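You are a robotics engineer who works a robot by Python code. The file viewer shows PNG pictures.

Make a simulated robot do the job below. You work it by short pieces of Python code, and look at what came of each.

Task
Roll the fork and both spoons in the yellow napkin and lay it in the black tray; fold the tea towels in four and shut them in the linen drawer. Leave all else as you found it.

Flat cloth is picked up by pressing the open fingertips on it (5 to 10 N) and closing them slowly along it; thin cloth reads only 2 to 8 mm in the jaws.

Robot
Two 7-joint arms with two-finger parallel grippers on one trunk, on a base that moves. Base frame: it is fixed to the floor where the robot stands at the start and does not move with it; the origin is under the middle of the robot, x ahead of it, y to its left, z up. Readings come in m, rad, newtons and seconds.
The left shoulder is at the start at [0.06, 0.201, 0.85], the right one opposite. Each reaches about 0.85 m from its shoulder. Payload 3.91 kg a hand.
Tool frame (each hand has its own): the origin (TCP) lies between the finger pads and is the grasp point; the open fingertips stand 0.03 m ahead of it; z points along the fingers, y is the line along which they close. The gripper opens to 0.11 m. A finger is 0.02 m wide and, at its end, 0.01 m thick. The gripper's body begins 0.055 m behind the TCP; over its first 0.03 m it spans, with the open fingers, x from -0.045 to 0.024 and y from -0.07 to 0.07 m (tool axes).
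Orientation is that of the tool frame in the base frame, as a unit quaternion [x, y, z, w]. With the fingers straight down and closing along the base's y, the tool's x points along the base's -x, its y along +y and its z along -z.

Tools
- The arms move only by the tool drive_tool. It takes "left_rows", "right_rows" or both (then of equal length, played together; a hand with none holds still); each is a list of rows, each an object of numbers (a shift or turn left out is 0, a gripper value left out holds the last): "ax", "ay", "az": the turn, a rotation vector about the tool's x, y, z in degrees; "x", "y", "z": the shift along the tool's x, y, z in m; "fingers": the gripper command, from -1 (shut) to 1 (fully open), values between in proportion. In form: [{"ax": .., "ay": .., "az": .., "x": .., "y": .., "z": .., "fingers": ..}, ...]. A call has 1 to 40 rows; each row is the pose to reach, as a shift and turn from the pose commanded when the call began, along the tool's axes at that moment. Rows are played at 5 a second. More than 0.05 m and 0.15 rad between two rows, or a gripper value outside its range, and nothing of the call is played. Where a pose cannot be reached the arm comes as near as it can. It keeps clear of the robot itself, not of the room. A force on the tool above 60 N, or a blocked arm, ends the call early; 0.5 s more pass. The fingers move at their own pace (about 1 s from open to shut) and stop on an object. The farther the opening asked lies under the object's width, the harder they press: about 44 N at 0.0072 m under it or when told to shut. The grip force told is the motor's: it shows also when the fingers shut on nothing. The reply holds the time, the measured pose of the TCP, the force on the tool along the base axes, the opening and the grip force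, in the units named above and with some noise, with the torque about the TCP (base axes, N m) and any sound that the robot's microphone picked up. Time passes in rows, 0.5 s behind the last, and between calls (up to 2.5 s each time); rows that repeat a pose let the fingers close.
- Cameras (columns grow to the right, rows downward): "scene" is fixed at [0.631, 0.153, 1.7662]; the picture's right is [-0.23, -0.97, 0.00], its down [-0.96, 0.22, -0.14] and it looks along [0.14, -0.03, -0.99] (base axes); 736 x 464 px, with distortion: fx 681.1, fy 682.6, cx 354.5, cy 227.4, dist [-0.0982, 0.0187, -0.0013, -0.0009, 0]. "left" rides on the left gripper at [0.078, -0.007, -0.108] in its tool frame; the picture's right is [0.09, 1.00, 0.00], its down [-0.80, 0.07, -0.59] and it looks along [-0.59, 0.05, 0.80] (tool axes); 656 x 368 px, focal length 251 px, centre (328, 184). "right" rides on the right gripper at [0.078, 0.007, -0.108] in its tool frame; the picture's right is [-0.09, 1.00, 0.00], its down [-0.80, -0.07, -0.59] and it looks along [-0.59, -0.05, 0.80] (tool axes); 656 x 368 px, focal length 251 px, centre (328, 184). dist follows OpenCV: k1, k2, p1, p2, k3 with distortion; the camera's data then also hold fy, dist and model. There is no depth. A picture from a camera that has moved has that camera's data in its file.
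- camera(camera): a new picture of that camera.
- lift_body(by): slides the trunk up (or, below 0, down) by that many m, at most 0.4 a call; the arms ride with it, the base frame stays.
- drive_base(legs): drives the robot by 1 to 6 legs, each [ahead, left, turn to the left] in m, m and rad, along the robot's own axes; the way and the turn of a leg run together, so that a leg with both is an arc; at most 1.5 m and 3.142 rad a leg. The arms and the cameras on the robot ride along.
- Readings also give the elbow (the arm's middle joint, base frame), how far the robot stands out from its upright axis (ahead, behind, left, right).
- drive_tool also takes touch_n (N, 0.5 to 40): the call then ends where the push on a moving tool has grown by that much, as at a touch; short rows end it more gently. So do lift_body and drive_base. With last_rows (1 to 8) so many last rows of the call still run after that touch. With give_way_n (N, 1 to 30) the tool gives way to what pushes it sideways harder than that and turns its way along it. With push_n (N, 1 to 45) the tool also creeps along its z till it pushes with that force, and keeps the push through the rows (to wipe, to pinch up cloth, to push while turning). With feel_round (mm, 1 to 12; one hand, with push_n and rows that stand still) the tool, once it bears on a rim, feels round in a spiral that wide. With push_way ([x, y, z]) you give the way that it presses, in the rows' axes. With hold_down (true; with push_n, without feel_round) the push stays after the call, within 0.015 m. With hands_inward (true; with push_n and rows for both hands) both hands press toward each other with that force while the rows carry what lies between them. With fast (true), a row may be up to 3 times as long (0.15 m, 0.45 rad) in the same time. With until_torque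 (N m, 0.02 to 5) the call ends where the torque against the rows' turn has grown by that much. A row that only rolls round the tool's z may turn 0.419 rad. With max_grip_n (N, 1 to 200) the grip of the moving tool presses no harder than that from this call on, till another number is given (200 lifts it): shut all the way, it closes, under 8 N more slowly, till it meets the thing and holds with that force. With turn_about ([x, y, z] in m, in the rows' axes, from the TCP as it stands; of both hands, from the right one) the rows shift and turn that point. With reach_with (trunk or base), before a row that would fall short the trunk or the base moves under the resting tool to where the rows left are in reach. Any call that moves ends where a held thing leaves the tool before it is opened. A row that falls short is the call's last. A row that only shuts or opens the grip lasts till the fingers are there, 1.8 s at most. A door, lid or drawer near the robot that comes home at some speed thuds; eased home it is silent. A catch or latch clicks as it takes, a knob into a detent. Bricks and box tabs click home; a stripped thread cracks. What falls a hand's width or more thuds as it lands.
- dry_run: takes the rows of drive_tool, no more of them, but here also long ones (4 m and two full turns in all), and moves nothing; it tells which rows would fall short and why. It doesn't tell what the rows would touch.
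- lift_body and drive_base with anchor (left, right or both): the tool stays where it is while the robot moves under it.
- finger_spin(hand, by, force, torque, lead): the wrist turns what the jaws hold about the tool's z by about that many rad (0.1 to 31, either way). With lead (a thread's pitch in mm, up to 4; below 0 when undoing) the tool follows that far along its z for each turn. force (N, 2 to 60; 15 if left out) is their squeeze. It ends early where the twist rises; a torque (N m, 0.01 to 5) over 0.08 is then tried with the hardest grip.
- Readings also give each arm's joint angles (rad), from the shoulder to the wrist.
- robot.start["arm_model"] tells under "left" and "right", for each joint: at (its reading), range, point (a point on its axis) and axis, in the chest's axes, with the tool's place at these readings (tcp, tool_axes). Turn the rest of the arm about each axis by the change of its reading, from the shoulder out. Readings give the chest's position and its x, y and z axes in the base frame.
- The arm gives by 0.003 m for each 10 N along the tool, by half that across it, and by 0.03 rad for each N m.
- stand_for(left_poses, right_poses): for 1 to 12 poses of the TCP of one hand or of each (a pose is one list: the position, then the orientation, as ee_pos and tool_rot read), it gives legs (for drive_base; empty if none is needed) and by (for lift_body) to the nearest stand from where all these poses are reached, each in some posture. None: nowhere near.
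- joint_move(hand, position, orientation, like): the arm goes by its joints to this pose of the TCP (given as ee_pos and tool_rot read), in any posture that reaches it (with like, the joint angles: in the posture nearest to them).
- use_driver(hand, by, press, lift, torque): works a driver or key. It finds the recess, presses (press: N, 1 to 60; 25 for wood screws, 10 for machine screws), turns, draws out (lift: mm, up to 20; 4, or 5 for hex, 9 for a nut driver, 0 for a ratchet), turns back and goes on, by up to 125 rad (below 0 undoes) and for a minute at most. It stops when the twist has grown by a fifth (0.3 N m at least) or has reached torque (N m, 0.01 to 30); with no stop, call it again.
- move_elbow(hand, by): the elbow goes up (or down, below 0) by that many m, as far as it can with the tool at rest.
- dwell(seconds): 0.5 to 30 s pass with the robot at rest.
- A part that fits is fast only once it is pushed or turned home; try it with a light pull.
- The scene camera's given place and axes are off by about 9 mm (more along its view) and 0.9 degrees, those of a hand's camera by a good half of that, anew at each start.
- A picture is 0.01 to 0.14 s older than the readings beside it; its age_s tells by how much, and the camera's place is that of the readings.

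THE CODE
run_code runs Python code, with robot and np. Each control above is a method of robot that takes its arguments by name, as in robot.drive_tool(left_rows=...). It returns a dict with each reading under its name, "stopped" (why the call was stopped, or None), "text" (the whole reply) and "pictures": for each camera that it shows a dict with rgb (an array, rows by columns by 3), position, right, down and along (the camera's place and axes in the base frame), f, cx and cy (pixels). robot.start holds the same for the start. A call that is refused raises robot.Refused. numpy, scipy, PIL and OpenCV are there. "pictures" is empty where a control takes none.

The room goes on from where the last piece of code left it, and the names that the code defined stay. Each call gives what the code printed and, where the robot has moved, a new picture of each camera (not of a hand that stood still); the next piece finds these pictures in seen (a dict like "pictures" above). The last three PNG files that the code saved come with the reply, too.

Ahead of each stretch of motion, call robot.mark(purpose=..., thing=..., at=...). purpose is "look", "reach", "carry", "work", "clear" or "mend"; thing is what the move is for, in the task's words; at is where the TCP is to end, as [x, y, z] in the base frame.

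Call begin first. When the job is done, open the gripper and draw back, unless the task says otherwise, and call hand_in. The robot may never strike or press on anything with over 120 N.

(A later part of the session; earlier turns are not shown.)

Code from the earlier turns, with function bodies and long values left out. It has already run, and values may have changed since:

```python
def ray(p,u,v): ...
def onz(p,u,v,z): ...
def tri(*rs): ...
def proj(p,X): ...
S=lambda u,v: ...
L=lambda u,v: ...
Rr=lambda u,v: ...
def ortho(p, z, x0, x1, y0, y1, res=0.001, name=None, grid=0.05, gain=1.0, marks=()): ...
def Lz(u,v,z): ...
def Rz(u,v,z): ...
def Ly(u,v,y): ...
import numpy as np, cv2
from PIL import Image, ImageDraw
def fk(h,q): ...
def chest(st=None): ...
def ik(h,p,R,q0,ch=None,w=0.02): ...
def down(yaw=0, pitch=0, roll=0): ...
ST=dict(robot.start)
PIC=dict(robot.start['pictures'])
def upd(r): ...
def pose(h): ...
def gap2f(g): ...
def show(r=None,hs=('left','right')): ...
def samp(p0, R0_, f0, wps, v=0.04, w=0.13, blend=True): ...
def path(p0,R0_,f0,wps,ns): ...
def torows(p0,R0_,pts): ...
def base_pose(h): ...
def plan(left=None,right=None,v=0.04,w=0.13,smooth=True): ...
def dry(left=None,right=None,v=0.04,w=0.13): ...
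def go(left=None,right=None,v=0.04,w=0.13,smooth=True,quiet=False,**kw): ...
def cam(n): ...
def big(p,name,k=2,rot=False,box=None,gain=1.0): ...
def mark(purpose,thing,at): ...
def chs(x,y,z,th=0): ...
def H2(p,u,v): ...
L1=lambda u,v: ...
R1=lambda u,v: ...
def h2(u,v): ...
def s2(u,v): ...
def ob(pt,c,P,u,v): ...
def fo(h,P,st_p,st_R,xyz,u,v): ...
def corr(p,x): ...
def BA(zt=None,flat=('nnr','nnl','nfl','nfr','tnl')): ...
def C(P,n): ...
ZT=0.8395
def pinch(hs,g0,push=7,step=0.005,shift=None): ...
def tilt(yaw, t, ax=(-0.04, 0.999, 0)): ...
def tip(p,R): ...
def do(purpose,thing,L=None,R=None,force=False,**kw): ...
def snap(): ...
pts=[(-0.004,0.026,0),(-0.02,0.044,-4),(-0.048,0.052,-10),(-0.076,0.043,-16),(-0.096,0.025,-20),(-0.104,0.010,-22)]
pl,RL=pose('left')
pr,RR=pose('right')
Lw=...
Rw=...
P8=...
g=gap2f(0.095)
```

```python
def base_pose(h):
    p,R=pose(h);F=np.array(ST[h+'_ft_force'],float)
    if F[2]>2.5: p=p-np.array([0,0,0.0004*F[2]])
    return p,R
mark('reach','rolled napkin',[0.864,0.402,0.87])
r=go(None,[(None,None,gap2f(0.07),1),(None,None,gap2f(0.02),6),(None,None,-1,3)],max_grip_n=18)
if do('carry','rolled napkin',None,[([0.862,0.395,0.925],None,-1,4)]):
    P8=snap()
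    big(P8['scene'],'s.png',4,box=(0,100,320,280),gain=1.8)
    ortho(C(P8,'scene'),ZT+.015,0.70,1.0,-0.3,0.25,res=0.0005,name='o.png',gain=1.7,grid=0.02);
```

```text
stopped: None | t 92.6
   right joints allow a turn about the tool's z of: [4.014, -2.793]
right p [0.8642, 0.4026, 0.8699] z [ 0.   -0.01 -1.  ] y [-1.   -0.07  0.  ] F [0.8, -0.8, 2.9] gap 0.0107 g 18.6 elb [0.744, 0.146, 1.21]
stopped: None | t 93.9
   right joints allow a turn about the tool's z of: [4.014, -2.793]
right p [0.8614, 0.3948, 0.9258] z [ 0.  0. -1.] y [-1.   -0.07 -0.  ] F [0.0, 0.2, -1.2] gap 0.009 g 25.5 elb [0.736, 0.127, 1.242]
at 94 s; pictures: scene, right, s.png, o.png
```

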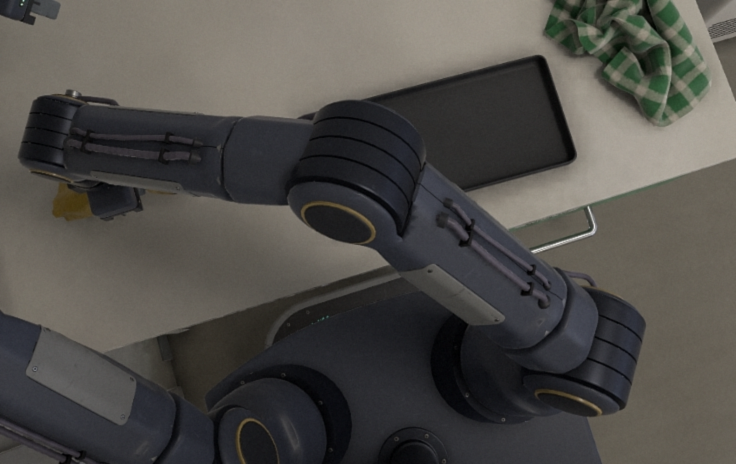

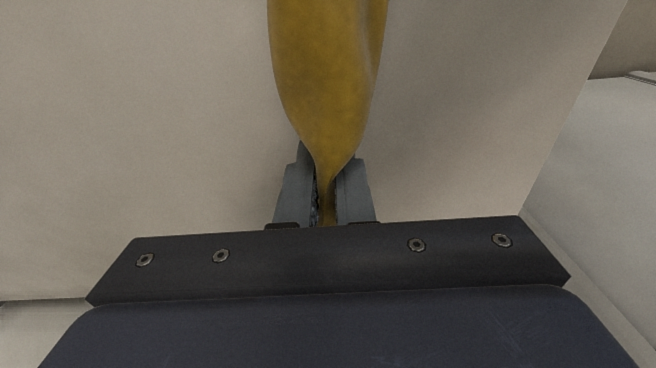

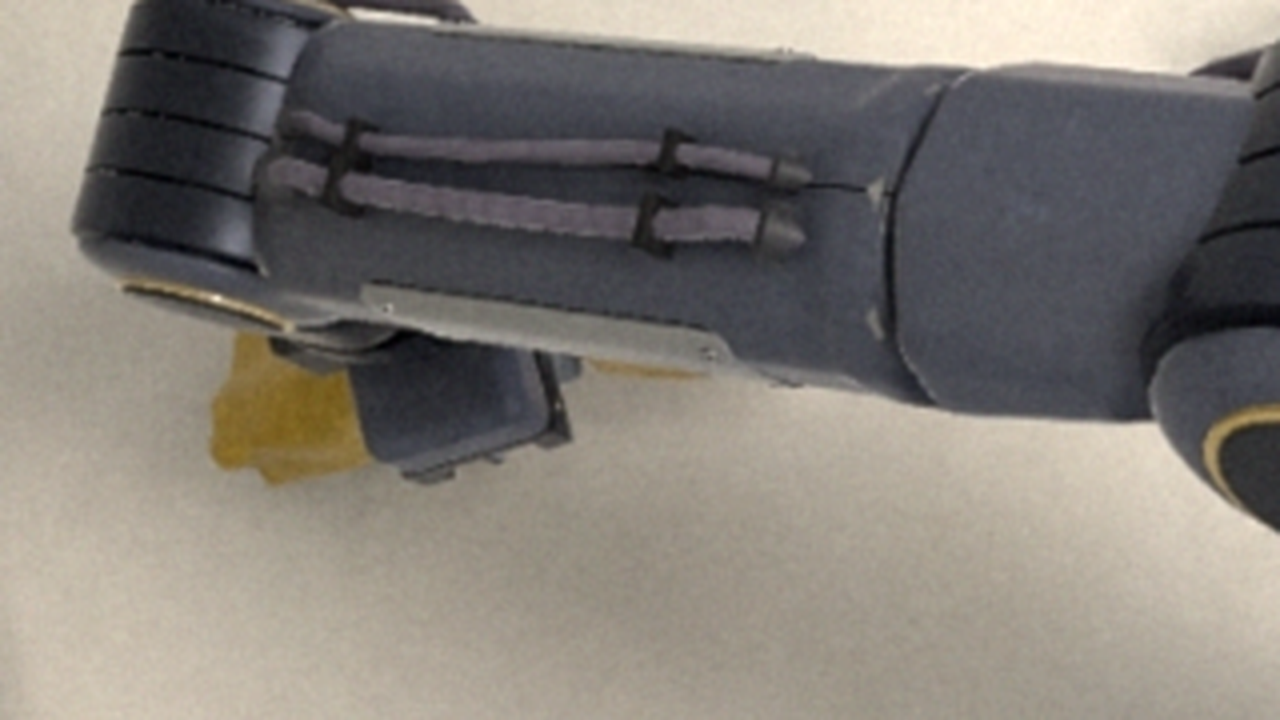

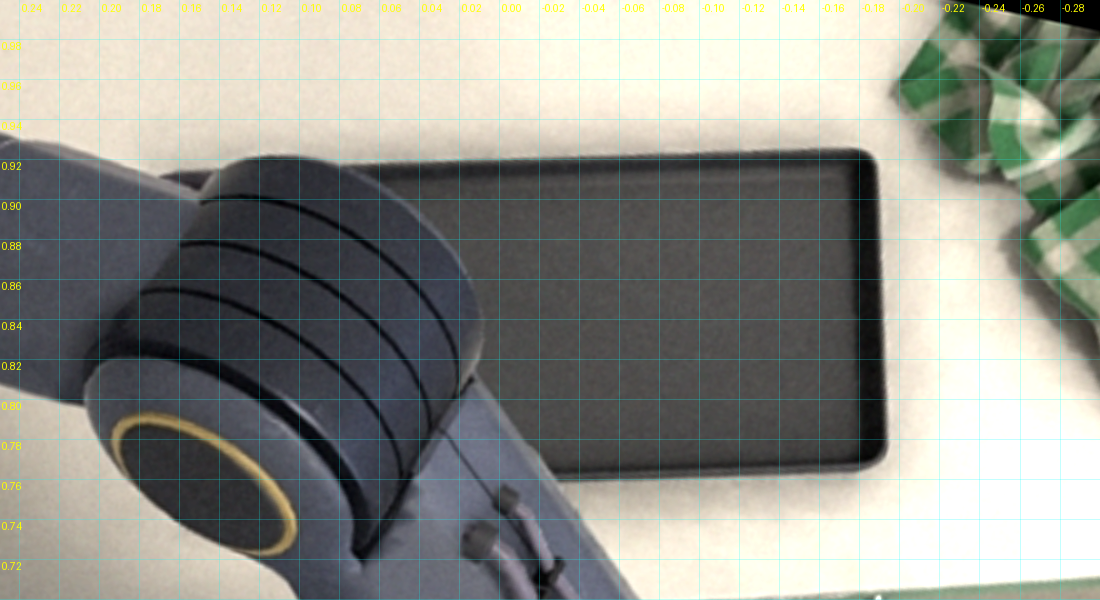

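```python
Rw=[([0.85,0.33,0.955],down(93),-1),([0.82,0.10,0.955],down(92),-1),([0.808,0.012,0.94],down(92),-1),([0.812,0.008,0.92],down(92),-1,2),([0.838,0.008,0.888],down(92),-1,4)]
if do('carry','rolled napkin',None,Rw,v=0.03):
    r=go(None,[([0.846,0.008,0.874],None,-1,5)],touch_n=2.5)
    P8=snap()
    ortho(C(P8,'scene'),ZT+.015,0.70,1.0,-0.3,0.25,res=0.0005,name='o.png',gain=1.7,grid=0.02);
```

```text
stopped: None | t 100.3
   right joints allow a turn about the tool's z of: [5.411, -2.443]
right p [0.8384, 0.007, 0.8891] z [ 0.   -0.01 -1.  ] y [-1.   -0.04 -0.  ] F [0.0, 0.2, -1.1] gap 0.0085 g 23.1 elb [0.697, -0.115, 1.346]
stopped: stopped in row 5 (right hand): the force on the tool changed by as much as was asked; the commanded pose now lies on the row's line, as far along as the tool got | t 102.0
   right joints allow a turn about the tool's z of: [5.411, -2.618] / stopped in row 5 (right hand): the force on the tool changed by as much as was asked; the commanded pose now lies on the row's line, as far along as the tool got
right p [0.8448, 0.0078, 0.8776] z [ 0.   -0.01 -1.  ] y [-1.   -0.04 -0.  ] F [0.2, 0.3, 0.2] gap 0.0085 g 23.2 elb [0.709, -0.11, 1.34]
at 102 s; pictures: scene, right, o.png
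```

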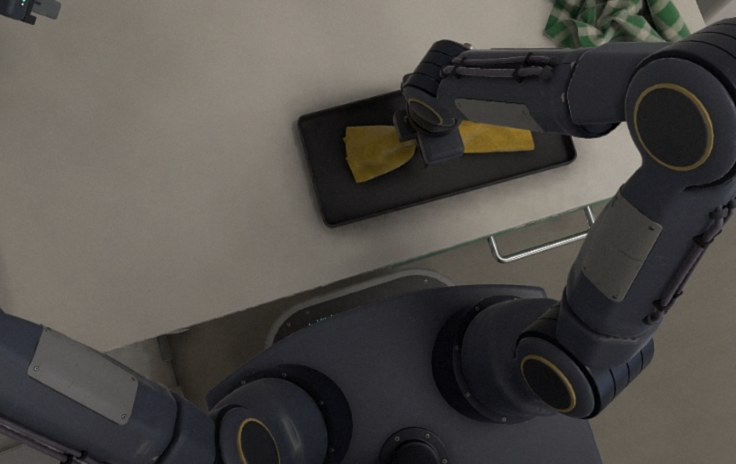

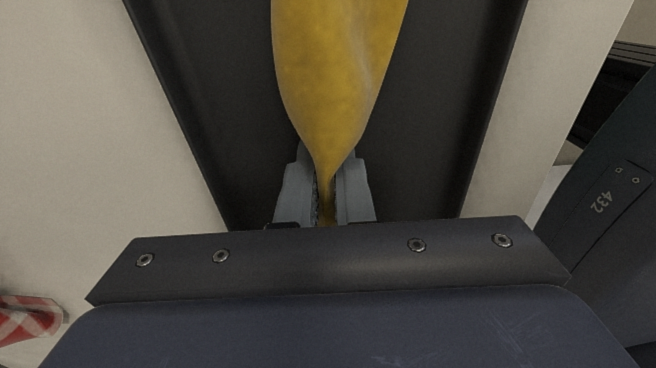

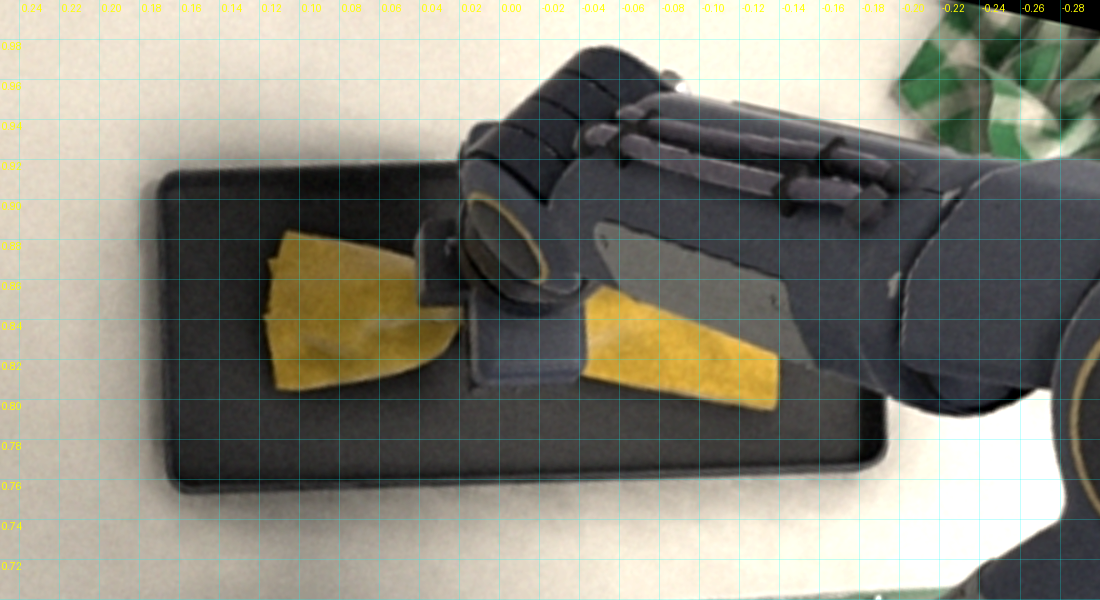

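```python
pr,RR=pose('right')
Rw=[(None,None,gap2f(0.05),3),(pr+[0,0,0.07],None,gap2f(0.06),3),([0.83,-0.16,1.02],down(80,15),gap2f(0.06))]
r=do('clear','rolled napkin',None,Rw,max_grip_n=200)
Lw=[([1.11,0.26,1.0],down(-15,12),gap2f(0.04)),([1.145,0.195,0.94],down(-8,12),gap2f(0.04))]
if do('reach','red tea towel',Lw):
    P9=snap()
    big(P9['left'],'l.png',2,True,gain=1.4);big(P9['right'],'r.png',3,box=(200,0,480,230),gain=1.5)
    ortho(C(P9,'left'),ZT+.002,1.08,1.36,0.0,0.34,res=0.0004,name='o.png',gain=1.5,grid=0.02);
```

```text
stopped: None | t 110.8
   right joints allow a turn about the tool's z of: [4.538, -1.222]
right p [0.8295, -0.1596, 1.0189] z [ 0.05  0.26 -0.97] y [-0.98  0.18 -0.  ] F [-0.7, 0.1, -0.8] gap 0.0595 g 0.0 elb [0.546, -0.186, 1.368]
stopped: None | t 113.6
   left joints allow a turn about the tool's z of: [3.316, -2.967]
left p [1.1454, 0.1958, 0.9398] z [ 0.21 -0.03 -0.98] y [0.14 0.99 0.  ] F [0.0, -0.1, -0.3] gap 0.0395 g 0.1 elb [0.81, 0.301, 1.201]
at 114 s; pictures: scene, right, left, l.png, r.png, o.png
```

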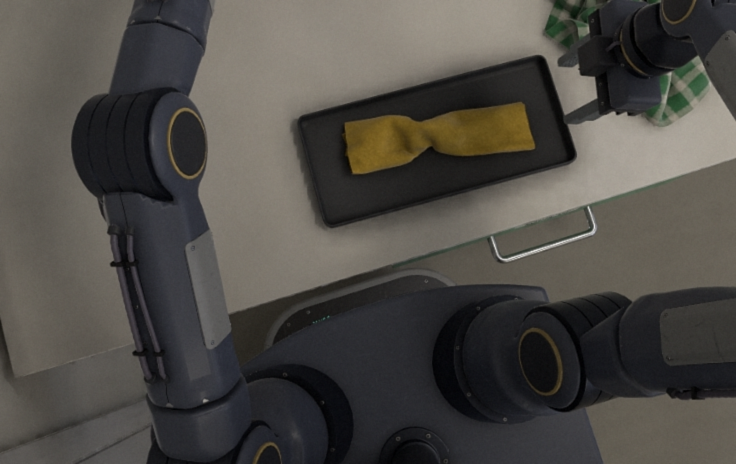

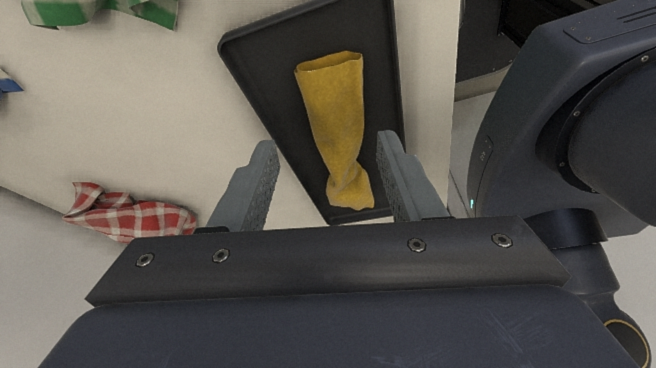

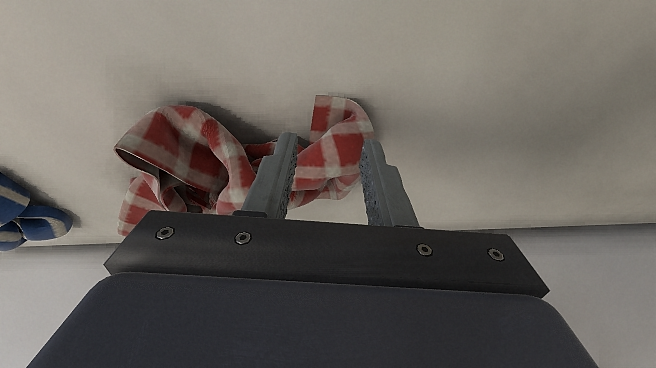

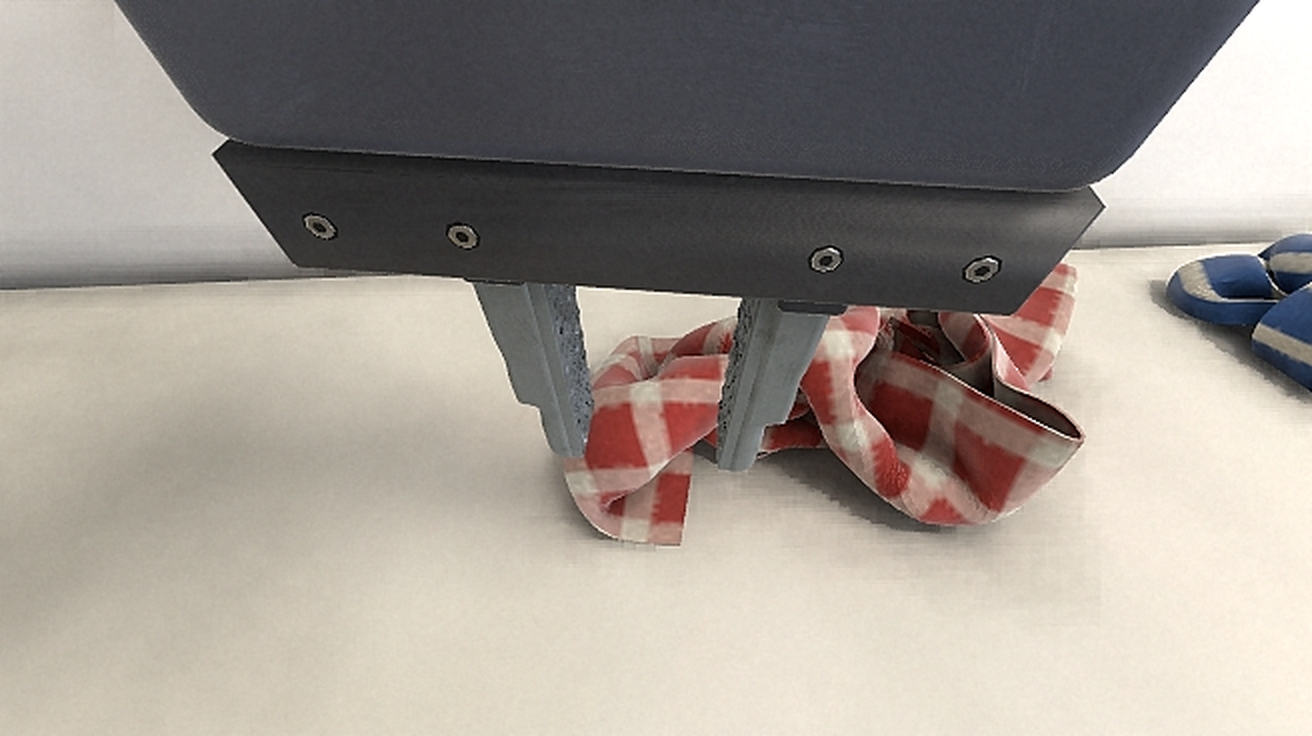

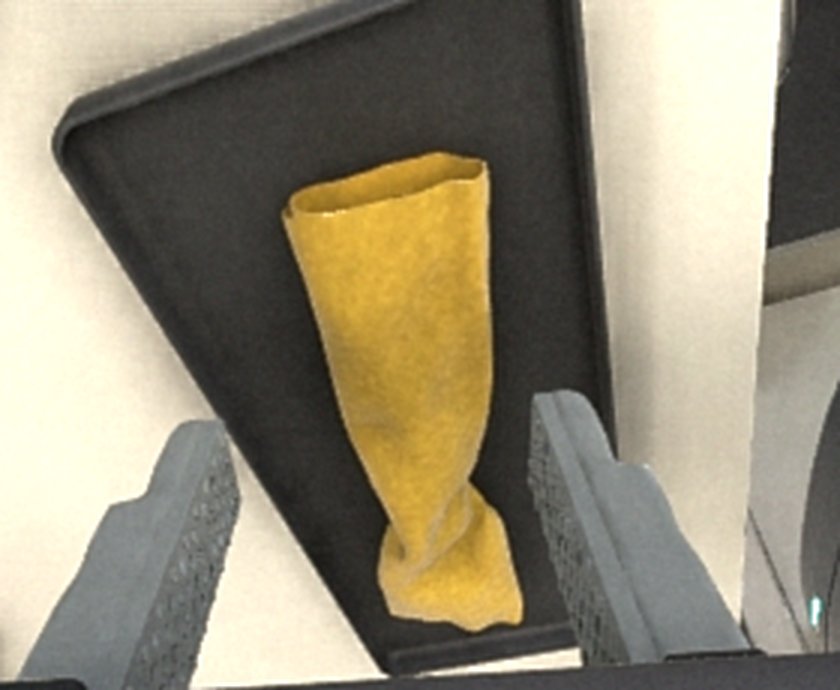

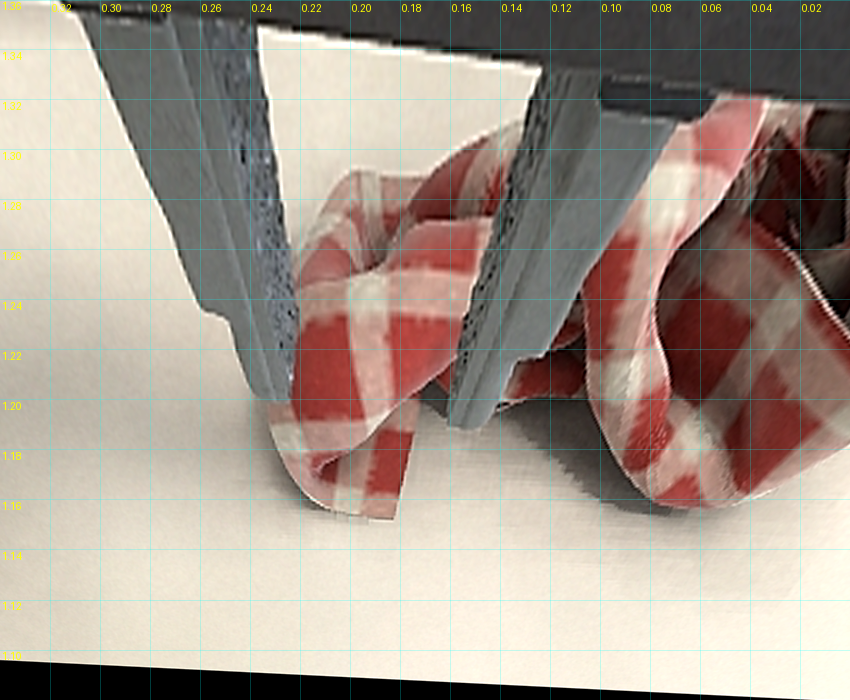

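```python
RL=down(-8,7);g=gap2f(0.03)
Lw=[(tip([1.150,0.192,ZT+0.025],RL),RL,g),(tip([1.153,0.191,ZT+0.008],RL),RL,g,2),(tip([1.168,0.190,ZT+0.005],RL),RL,g,2)]
if do('reach','red tea towel',Lw,v=0.03):
    p=cam('left');big(p,'l.png',4,True,box=(200,40,460,240),gain=1.5)
```

```text
stopped: None | t 115.3
   left joints allow a turn about the tool's z of: [3.142, -2.793]
left p [1.1647, 0.1906, 0.8744] z [ 0.12 -0.02 -0.99] y [ 0.14  0.99 -0.  ] F [-0.1, 0.1, -0.3] gap 0.0305 g 0.1 elb [0.838, 0.275, 1.107]
at 115 s; pictures: scene, left, l.png
```

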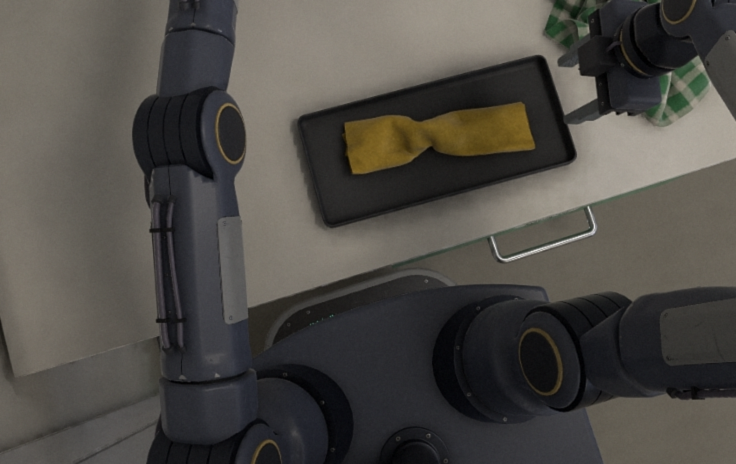

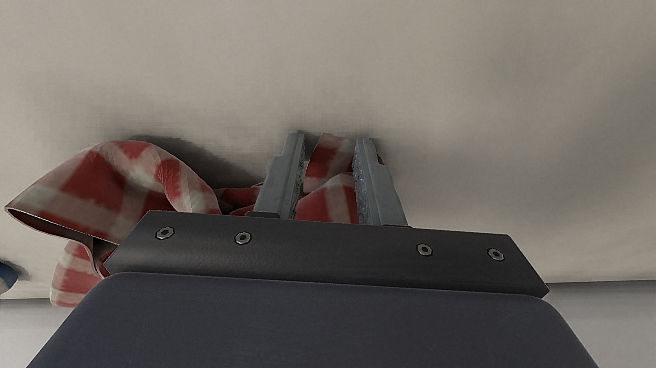

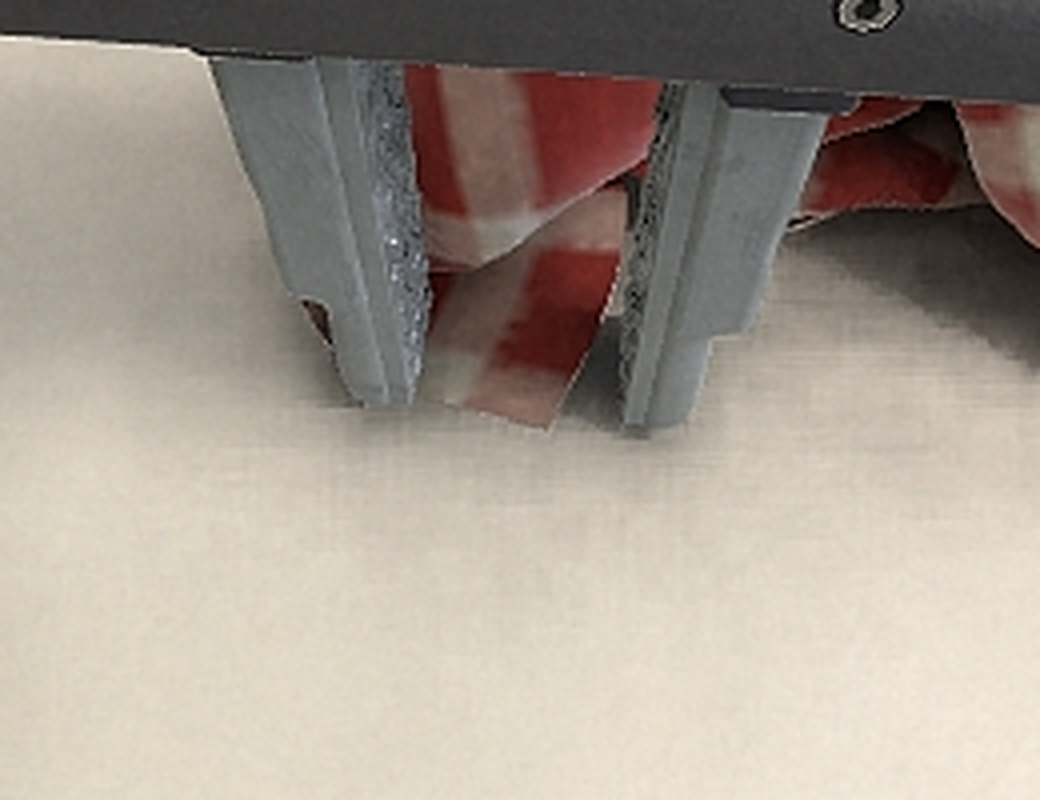

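```python
mark('reach','red tea towel',[1.165,0.19,0.87])
r=pinch(('left',),0.03,push=7)
RL=down(-8,12)
if do('work','red tea towel',[([1.14,0.21,0.93],RL,-1,3)]):
    p=cam('left');big(p,'l.png',3,True,box=(150,0,500,240),gain=1.5)
```

```text
stopped: None | t 122.8
   left joints allow a turn about the tool's z of: [3.142, -2.793]
left p [1.1654, 0.1894, 0.8722] z [ 0.12 -0.02 -0.99] y [ 0.14  0.99 -0.  ] F [0.0, -0.7, 7.0] gap 0.0 g 1.3 elb [0.838, 0.273, 1.102]
stopped: stopped in row 3 (left hand): the held thing left the tool; the commanded pose is now the measured one | t 123.7
   left joints allow a turn about the tool's z of: [3.316, -2.967] / stopped in row 3 (left hand): the held thing left the tool; the commanded pose is now the measured one
left p [1.1435, 0.2084, 0.919] z [ 0.19 -0.02 -0.98] y [0.14 0.99 0.  ] F [0.1, 0.0, -0.5] gap 0.0 g 0.0 elb [0.814, 0.307, 1.194]
at 124 s; pictures: scene, left, l.png
```

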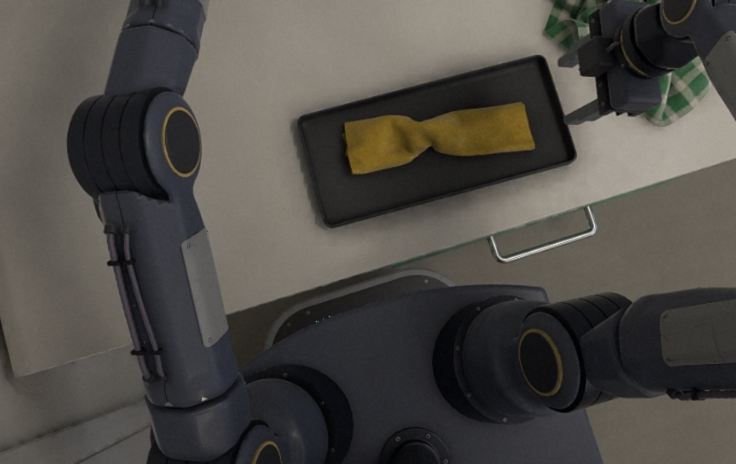

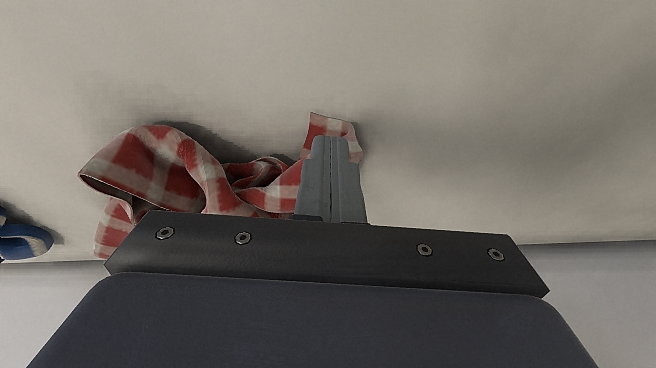

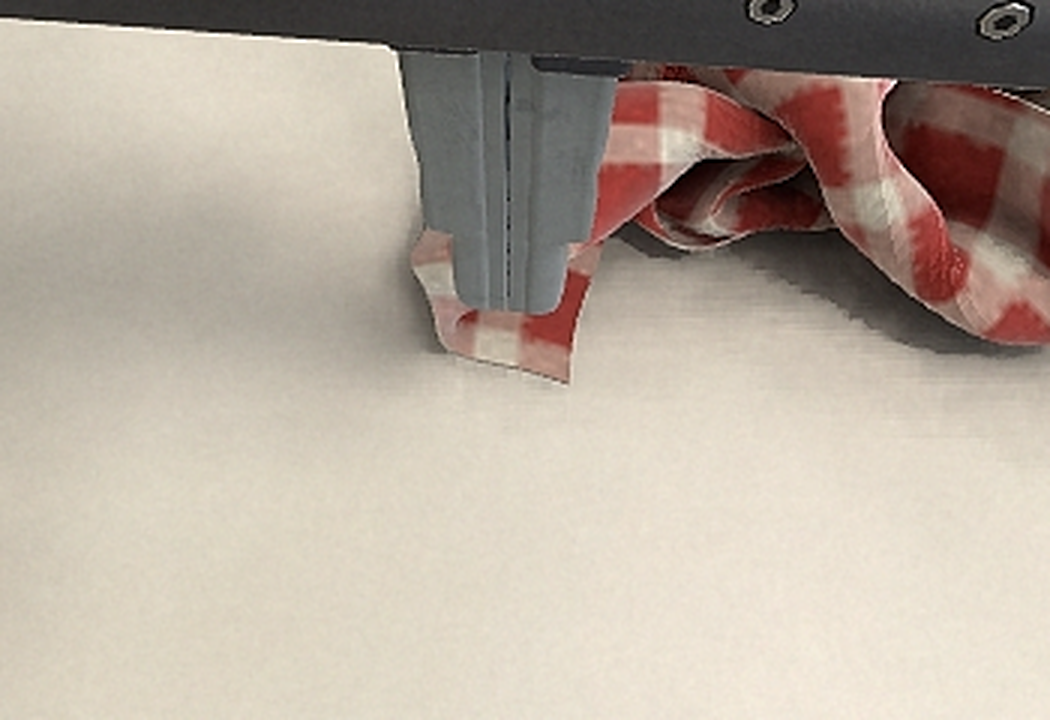

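```python
ortho(C(PIC,'left'),ZT+.002,1.12,1.26,0.12,0.28,res=0.0002,name='o.png',gain=1.6,grid=0.01);
q,e,a,pts=ik('left',tip([1.172,0.195,ZT],down(-8,5)),down(-8,5),np.array(ST['left_joint angles']));print(q,e,a)
for pt in (3,4,5,6): dry([(tip([1.170,0.195,ZT+0.004],down(-8,pt)),down(-8,pt),0)])
```

```text
[-0.2742  1.6101 -0.0014  0.0449 -0.3405  1.4815  0.0724] 0.0029963998665666542 0.8797926135802586
2 rows: left hand would fall short: row 2 (row 2: joint 4 at its end (1 is at the shoulder); short by 0.01 m and 0.035 rad; no clear posture reaches the last pose from here; it does with the base 0.1 m ahead and 0.0 to the left; it does with the tool turned by [0.314, -0.419, 0.017] rad about the base axes; with reach_with the robot looks for a place from which the rows are in reach)
2 rows: left hand would fall short: row 2 (row 2: joint 4 at its end (1 is at the shoulder); short by 0.007 m and 0.017 rad; no clear posture reaches the last pose from here; it does with the base 0.1 m ahead and 0.0 to the left; it does with the tool turned by [0.314, -0.419, 0.035] rad about the base axes; with reach_with the robot looks for a place from which the rows are in reach)
2 rows: left hand would fall short: row 2 (row 2: joint 4 at its end (1 is at the shoulder); short by 0.003 m and 0.0 rad; no clear posture reaches the last pose from here; it does with the base 0.1 m ahead and 0.0 to the left; it does with the tool turned by [-0.035, -0.262, 0.0] rad about the base axes; with reach_with the robot looks for a place from which the rows are in reach)
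2 rows: every row is in reach
at 124 s; pictures: scene, o.png
```

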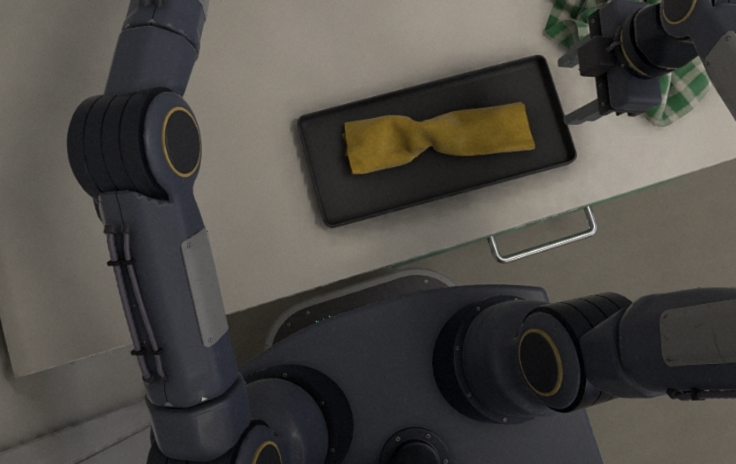

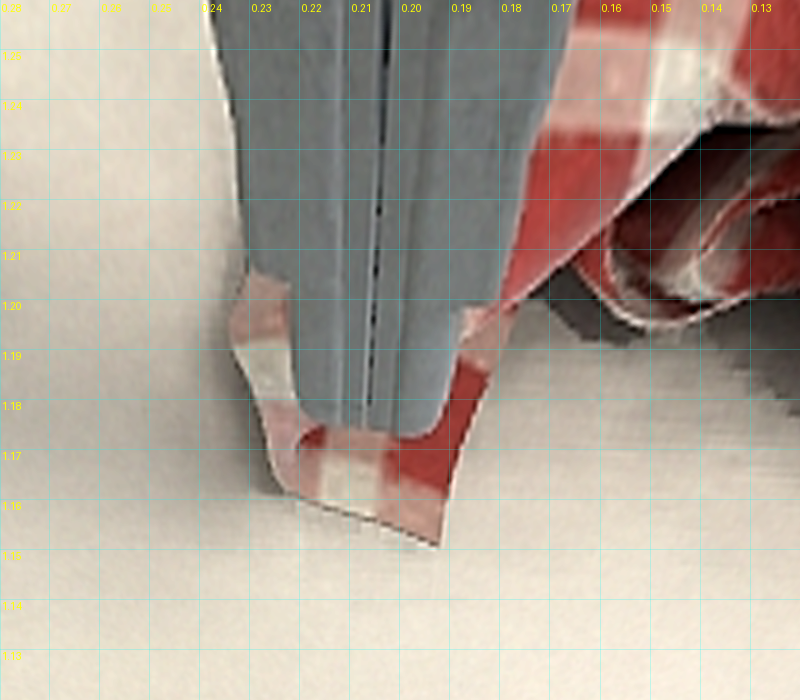

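```python
RL=down(-15,7.5);g=gap2f(0.031)
Lw=[(tip([1.171,0.197,ZT+0.03],RL),RL,g,3),(tip([1.173,0.196,ZT+0.005],RL),RL,g,3)]
if do('mend','red tea towel',Lw,v=0.03):
    p=cam('left');big(p,'l0.png',4,True,box=(220,60,440,230),gain=1.5)
    r=pinch(('left',),0.031,push=7)
    p=cam('left');big(p,'l.png',4,True,box=(220,60,440,230),gain=1.5)
```

```text
stopped: None | t 125.8
   left joints allow a turn about the tool's z of: [2.967, -2.967]
left p [1.1699, 0.197, 0.8741] z [ 0.13 -0.03 -0.99] y [0.26 0.97 0.  ] F [0.3, 0.3, 1.1] gap 0.031 g 0.1 elb [0.839, 0.28, 1.103]
stopped: None | t 128.7
   left joints allow a turn about the tool's z of: [2.967, -2.967]
left p [1.1697, 0.1968, 0.8732] z [ 0.13 -0.04 -0.99] y [ 0.26  0.97 -0.  ] F [0.4, 0.5, 7.0] gap 0.002 g 26.3 elb [0.839, 0.28, 1.102]
at 129 s; pictures: scene, left, l0.png, l.png
```

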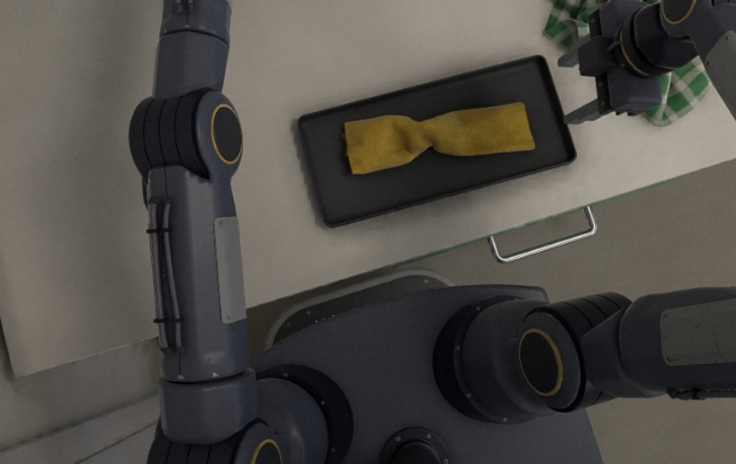

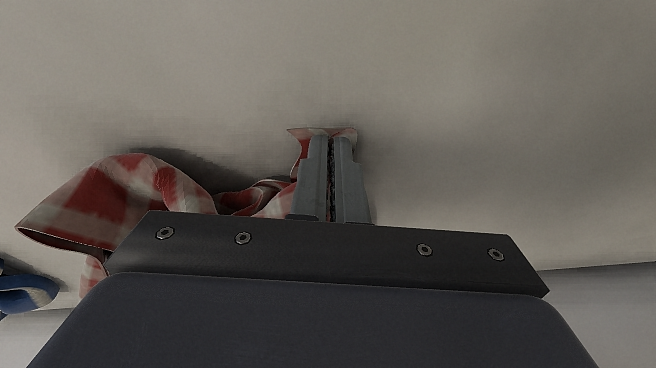

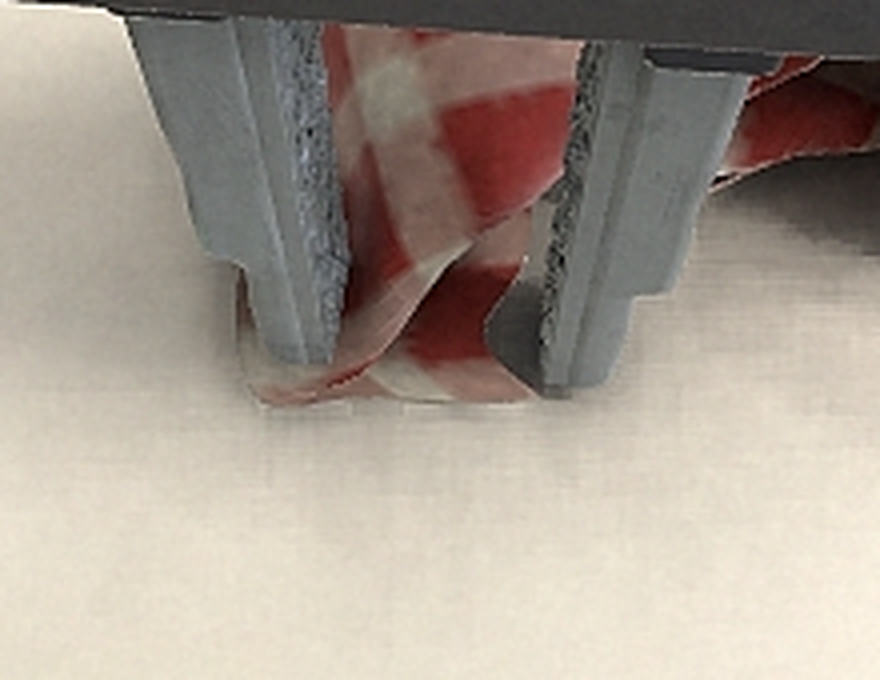

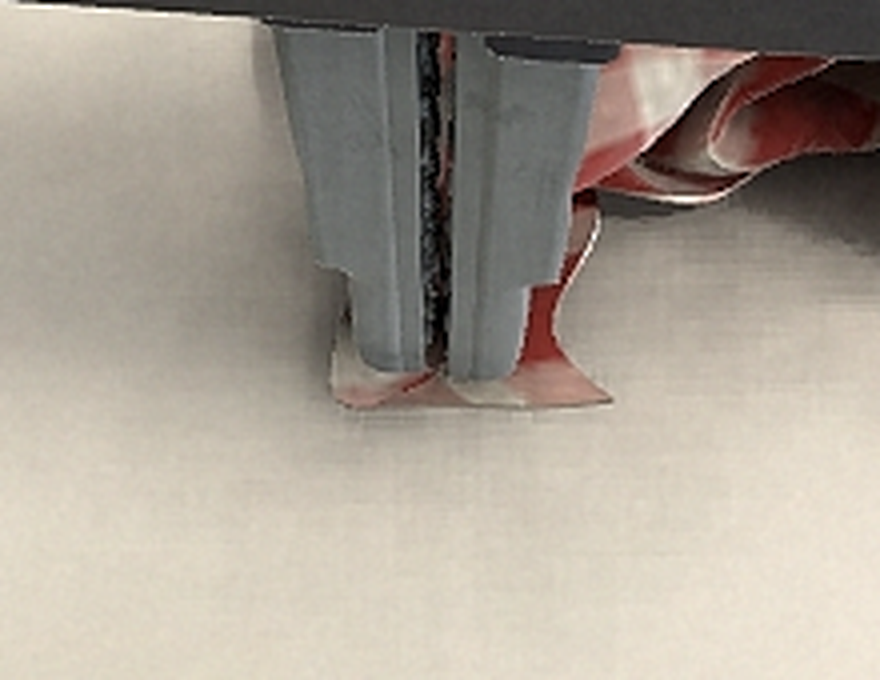

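```python
Lw=[([1.15,0.20,0.96],down(-15,18),-1),([1.08,0.24,1.15],down(-12,42),-1),([1.0,0.31,1.32],down(-10,62),-1),([0.96,0.34,1.40],down(-10,70),-1)]
Rw=[([0.83,-0.14,1.04],down(76,28),gap2f(0.06)),([0.83,-0.10,1.08],down(72,48),gap2f(0.06)),([0.83,-0.05,1.11],down(68,65),gap2f(0.06)),([0.83,-0.02,1.12],down(66,72),gap2f(0.06))]
if do('work','red tea towel',Lw,Rw):
    PA=snap()
    big(PA['right'],'r.png',2,True,gain=1.3);big(PA['scene'],'s.png',2,gain=1.5)
```

```text
stopped: None | t 133.5
   left joints allow a turn about the tool's z of: [3.142, -2.793] / right joints allow a turn about the tool's z of: [5.061, -0.873]
left p [0.9613, 0.3375, 1.4003] z [ 0.92 -0.16 -0.35] y [0.17 0.98 0.01] F [0.8, -0.9, -0.9] gap 0.002 g 25.3 elb [0.489, 0.452, 1.366]
right p [0.8297, -0.0197, 1.1204] z [ 0.38  0.87 -0.31] y [-0.91  0.4  -0.  ] F [-3.3, -1.4, -2.8] gap 0.0595 g 0.1 elb [0.496, -0.185, 1.365]
at 134 s; pictures: scene, right, left, r.png, s.png
```

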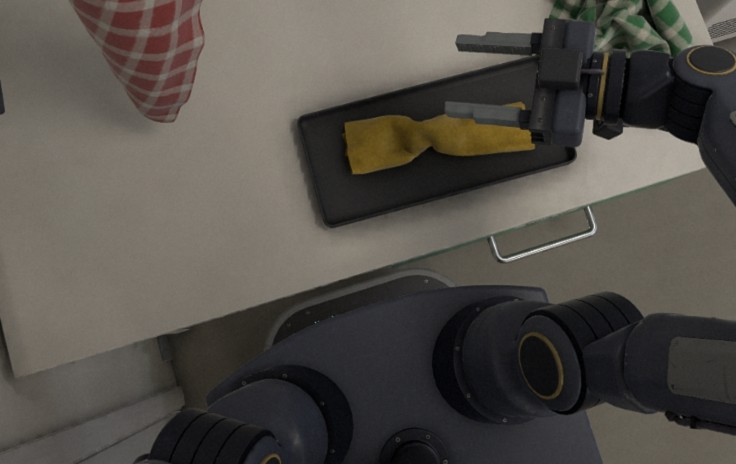

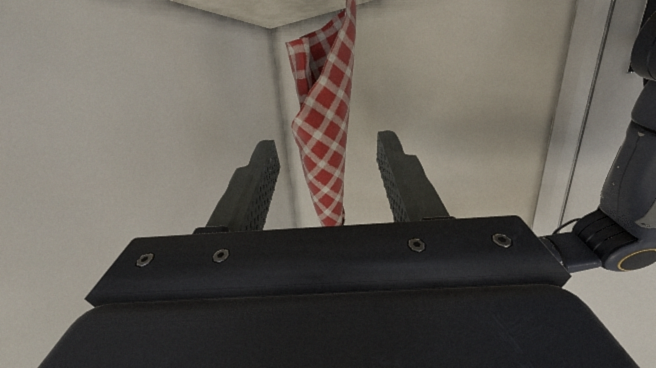

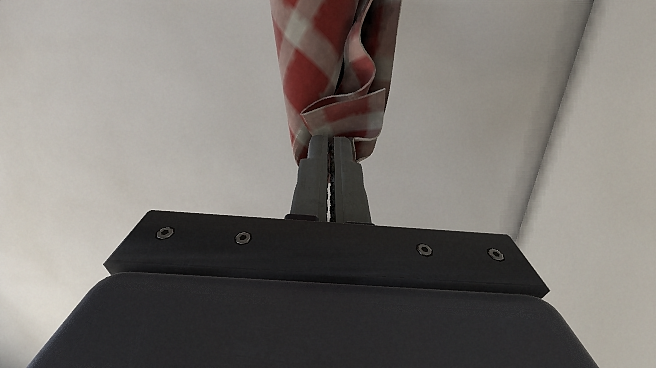

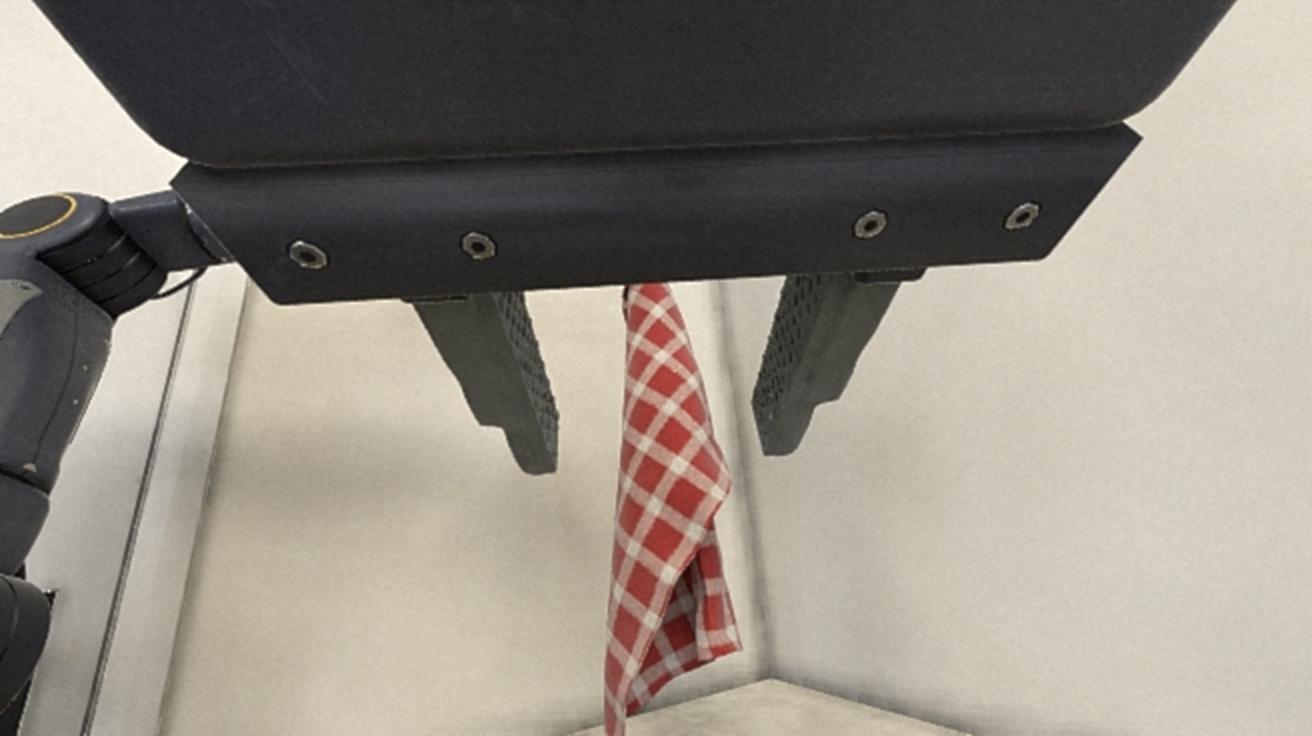

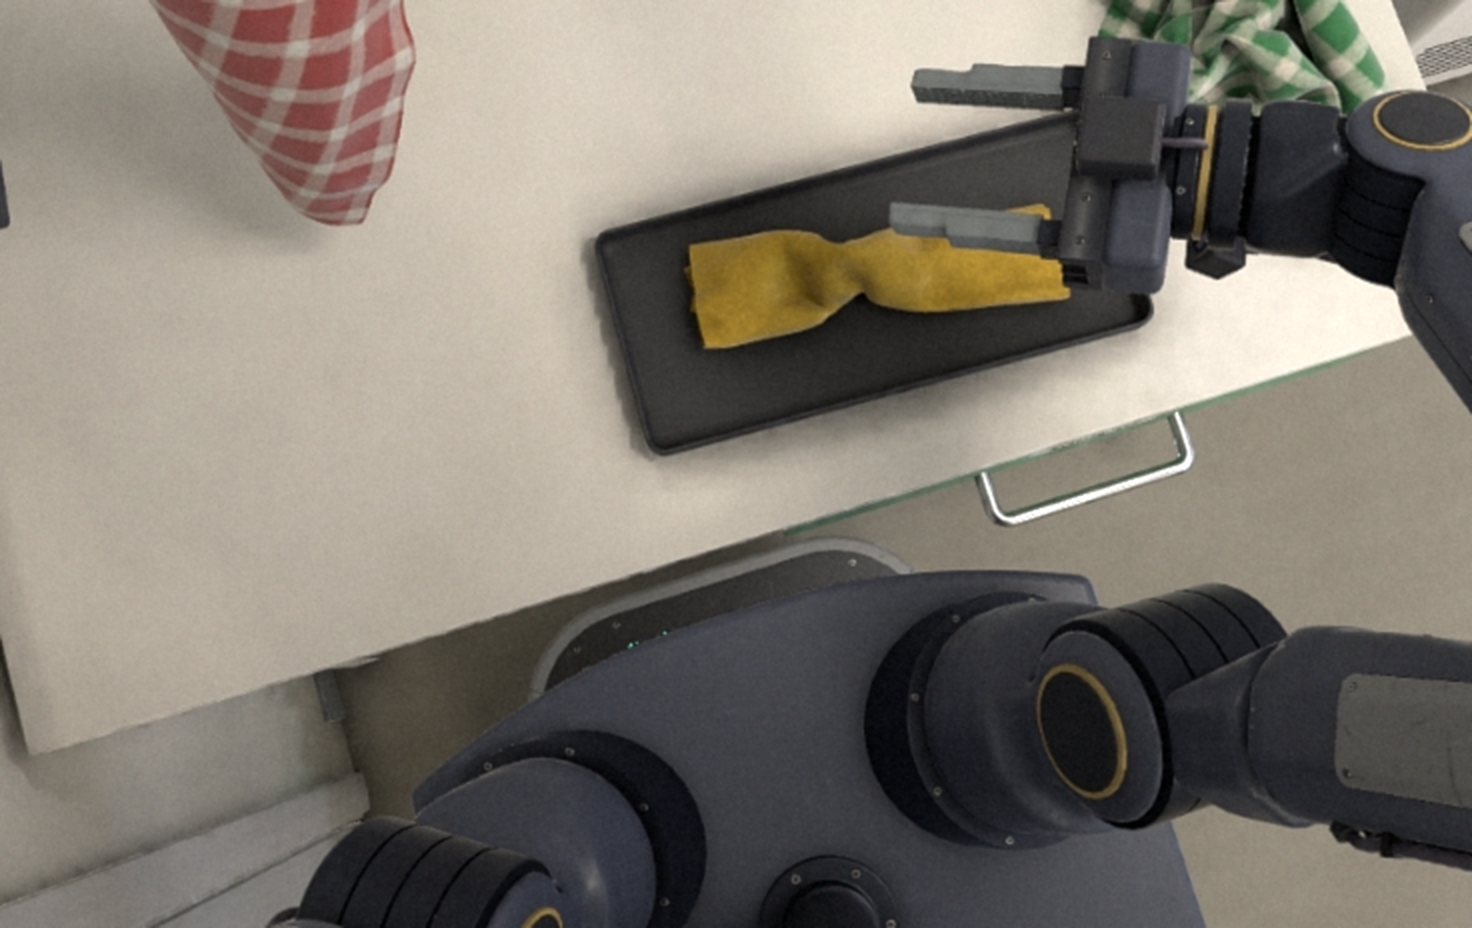

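```python
def avgcam(n,k=4):
    ps=[cam(n) for _ in range(k)]
    p=dict(ps[-1]);p['rgb']=np.mean([x['rgb'].astype(float) for x in ps],0).astype('u1');return p
def zoom(p,name,box,k=5,rot=False,gain=1.4,step=10):
    im=Image.fromarray(np.clip(p['rgb']*float(gain),0,255).astype('u1')).crop(box)
    im=im.resize((im.width*k,im.height*k),Image.BICUBIC)
    if rot: im=im.rotate(180)
    d=ImageDraw.Draw(im,'RGBA')
    for u in range((box[0]//step+1)*step,box[2],step):
        c=(u-box[0]+.5)*k
        if rot:c=im.width-c
        d.line([(c,0),(c,8)],fill=(255,255,0))
        if u%(2*step)==0: d.text((c-8,10),str(u),fill=(255,255,0));d.line([(c,0),(c,im.height)],fill=(0,255,255,35))
    for v in range((box[1]//step+1)*step,box[3],step):
        c=(v-box[1]+.5)*k
        if rot:c=im.height-c
        d.line([(0,c),(8,c)],fill=(255,255,0))
        if v%(2*step)==0: d.text((10,c-5),str(v),fill=(255,255,0));d.line([(0,c),(im.width,c)],fill=(0,255,255,35))
    im.save(name)
PA['right']=avgcam('right');PA['left']=avgcam('left')
zoom(PA['right'],'r.png',(260,0,390,235),5,True,1.5)
zoom(PA['scene'],'s.png',(50,0,240,140),5,False,1.6)
zoom(PA['left'],'l.png',(250,0,430,180),5,True,1.8)
def atplane(p,u,v,X,n):
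    o,d=ray(p,u,v);return o+d*((np.array(X)-o)@n)/(d@n)
cr=C(PA,'right');n=np.array([0.4,0.9,0])
for uv in [(292,125),(286,42),(305,40),(350,0),(344,12)]: print(uv,atplane(cr,*uv,[0.99,0.33,1],n))
```

```text
(292, 125) [1.0591 0.2993 1.1227]
(286, 42) [1.052  0.3024 0.9774]
(305, 40) [1.0206 0.3164 0.9772]
(350, 0) [0.9446 0.3502 0.9239]
(344, 12) [0.9549 0.3456 0.9405]
at 137 s; pictures: r.png, s.png, l.png
```

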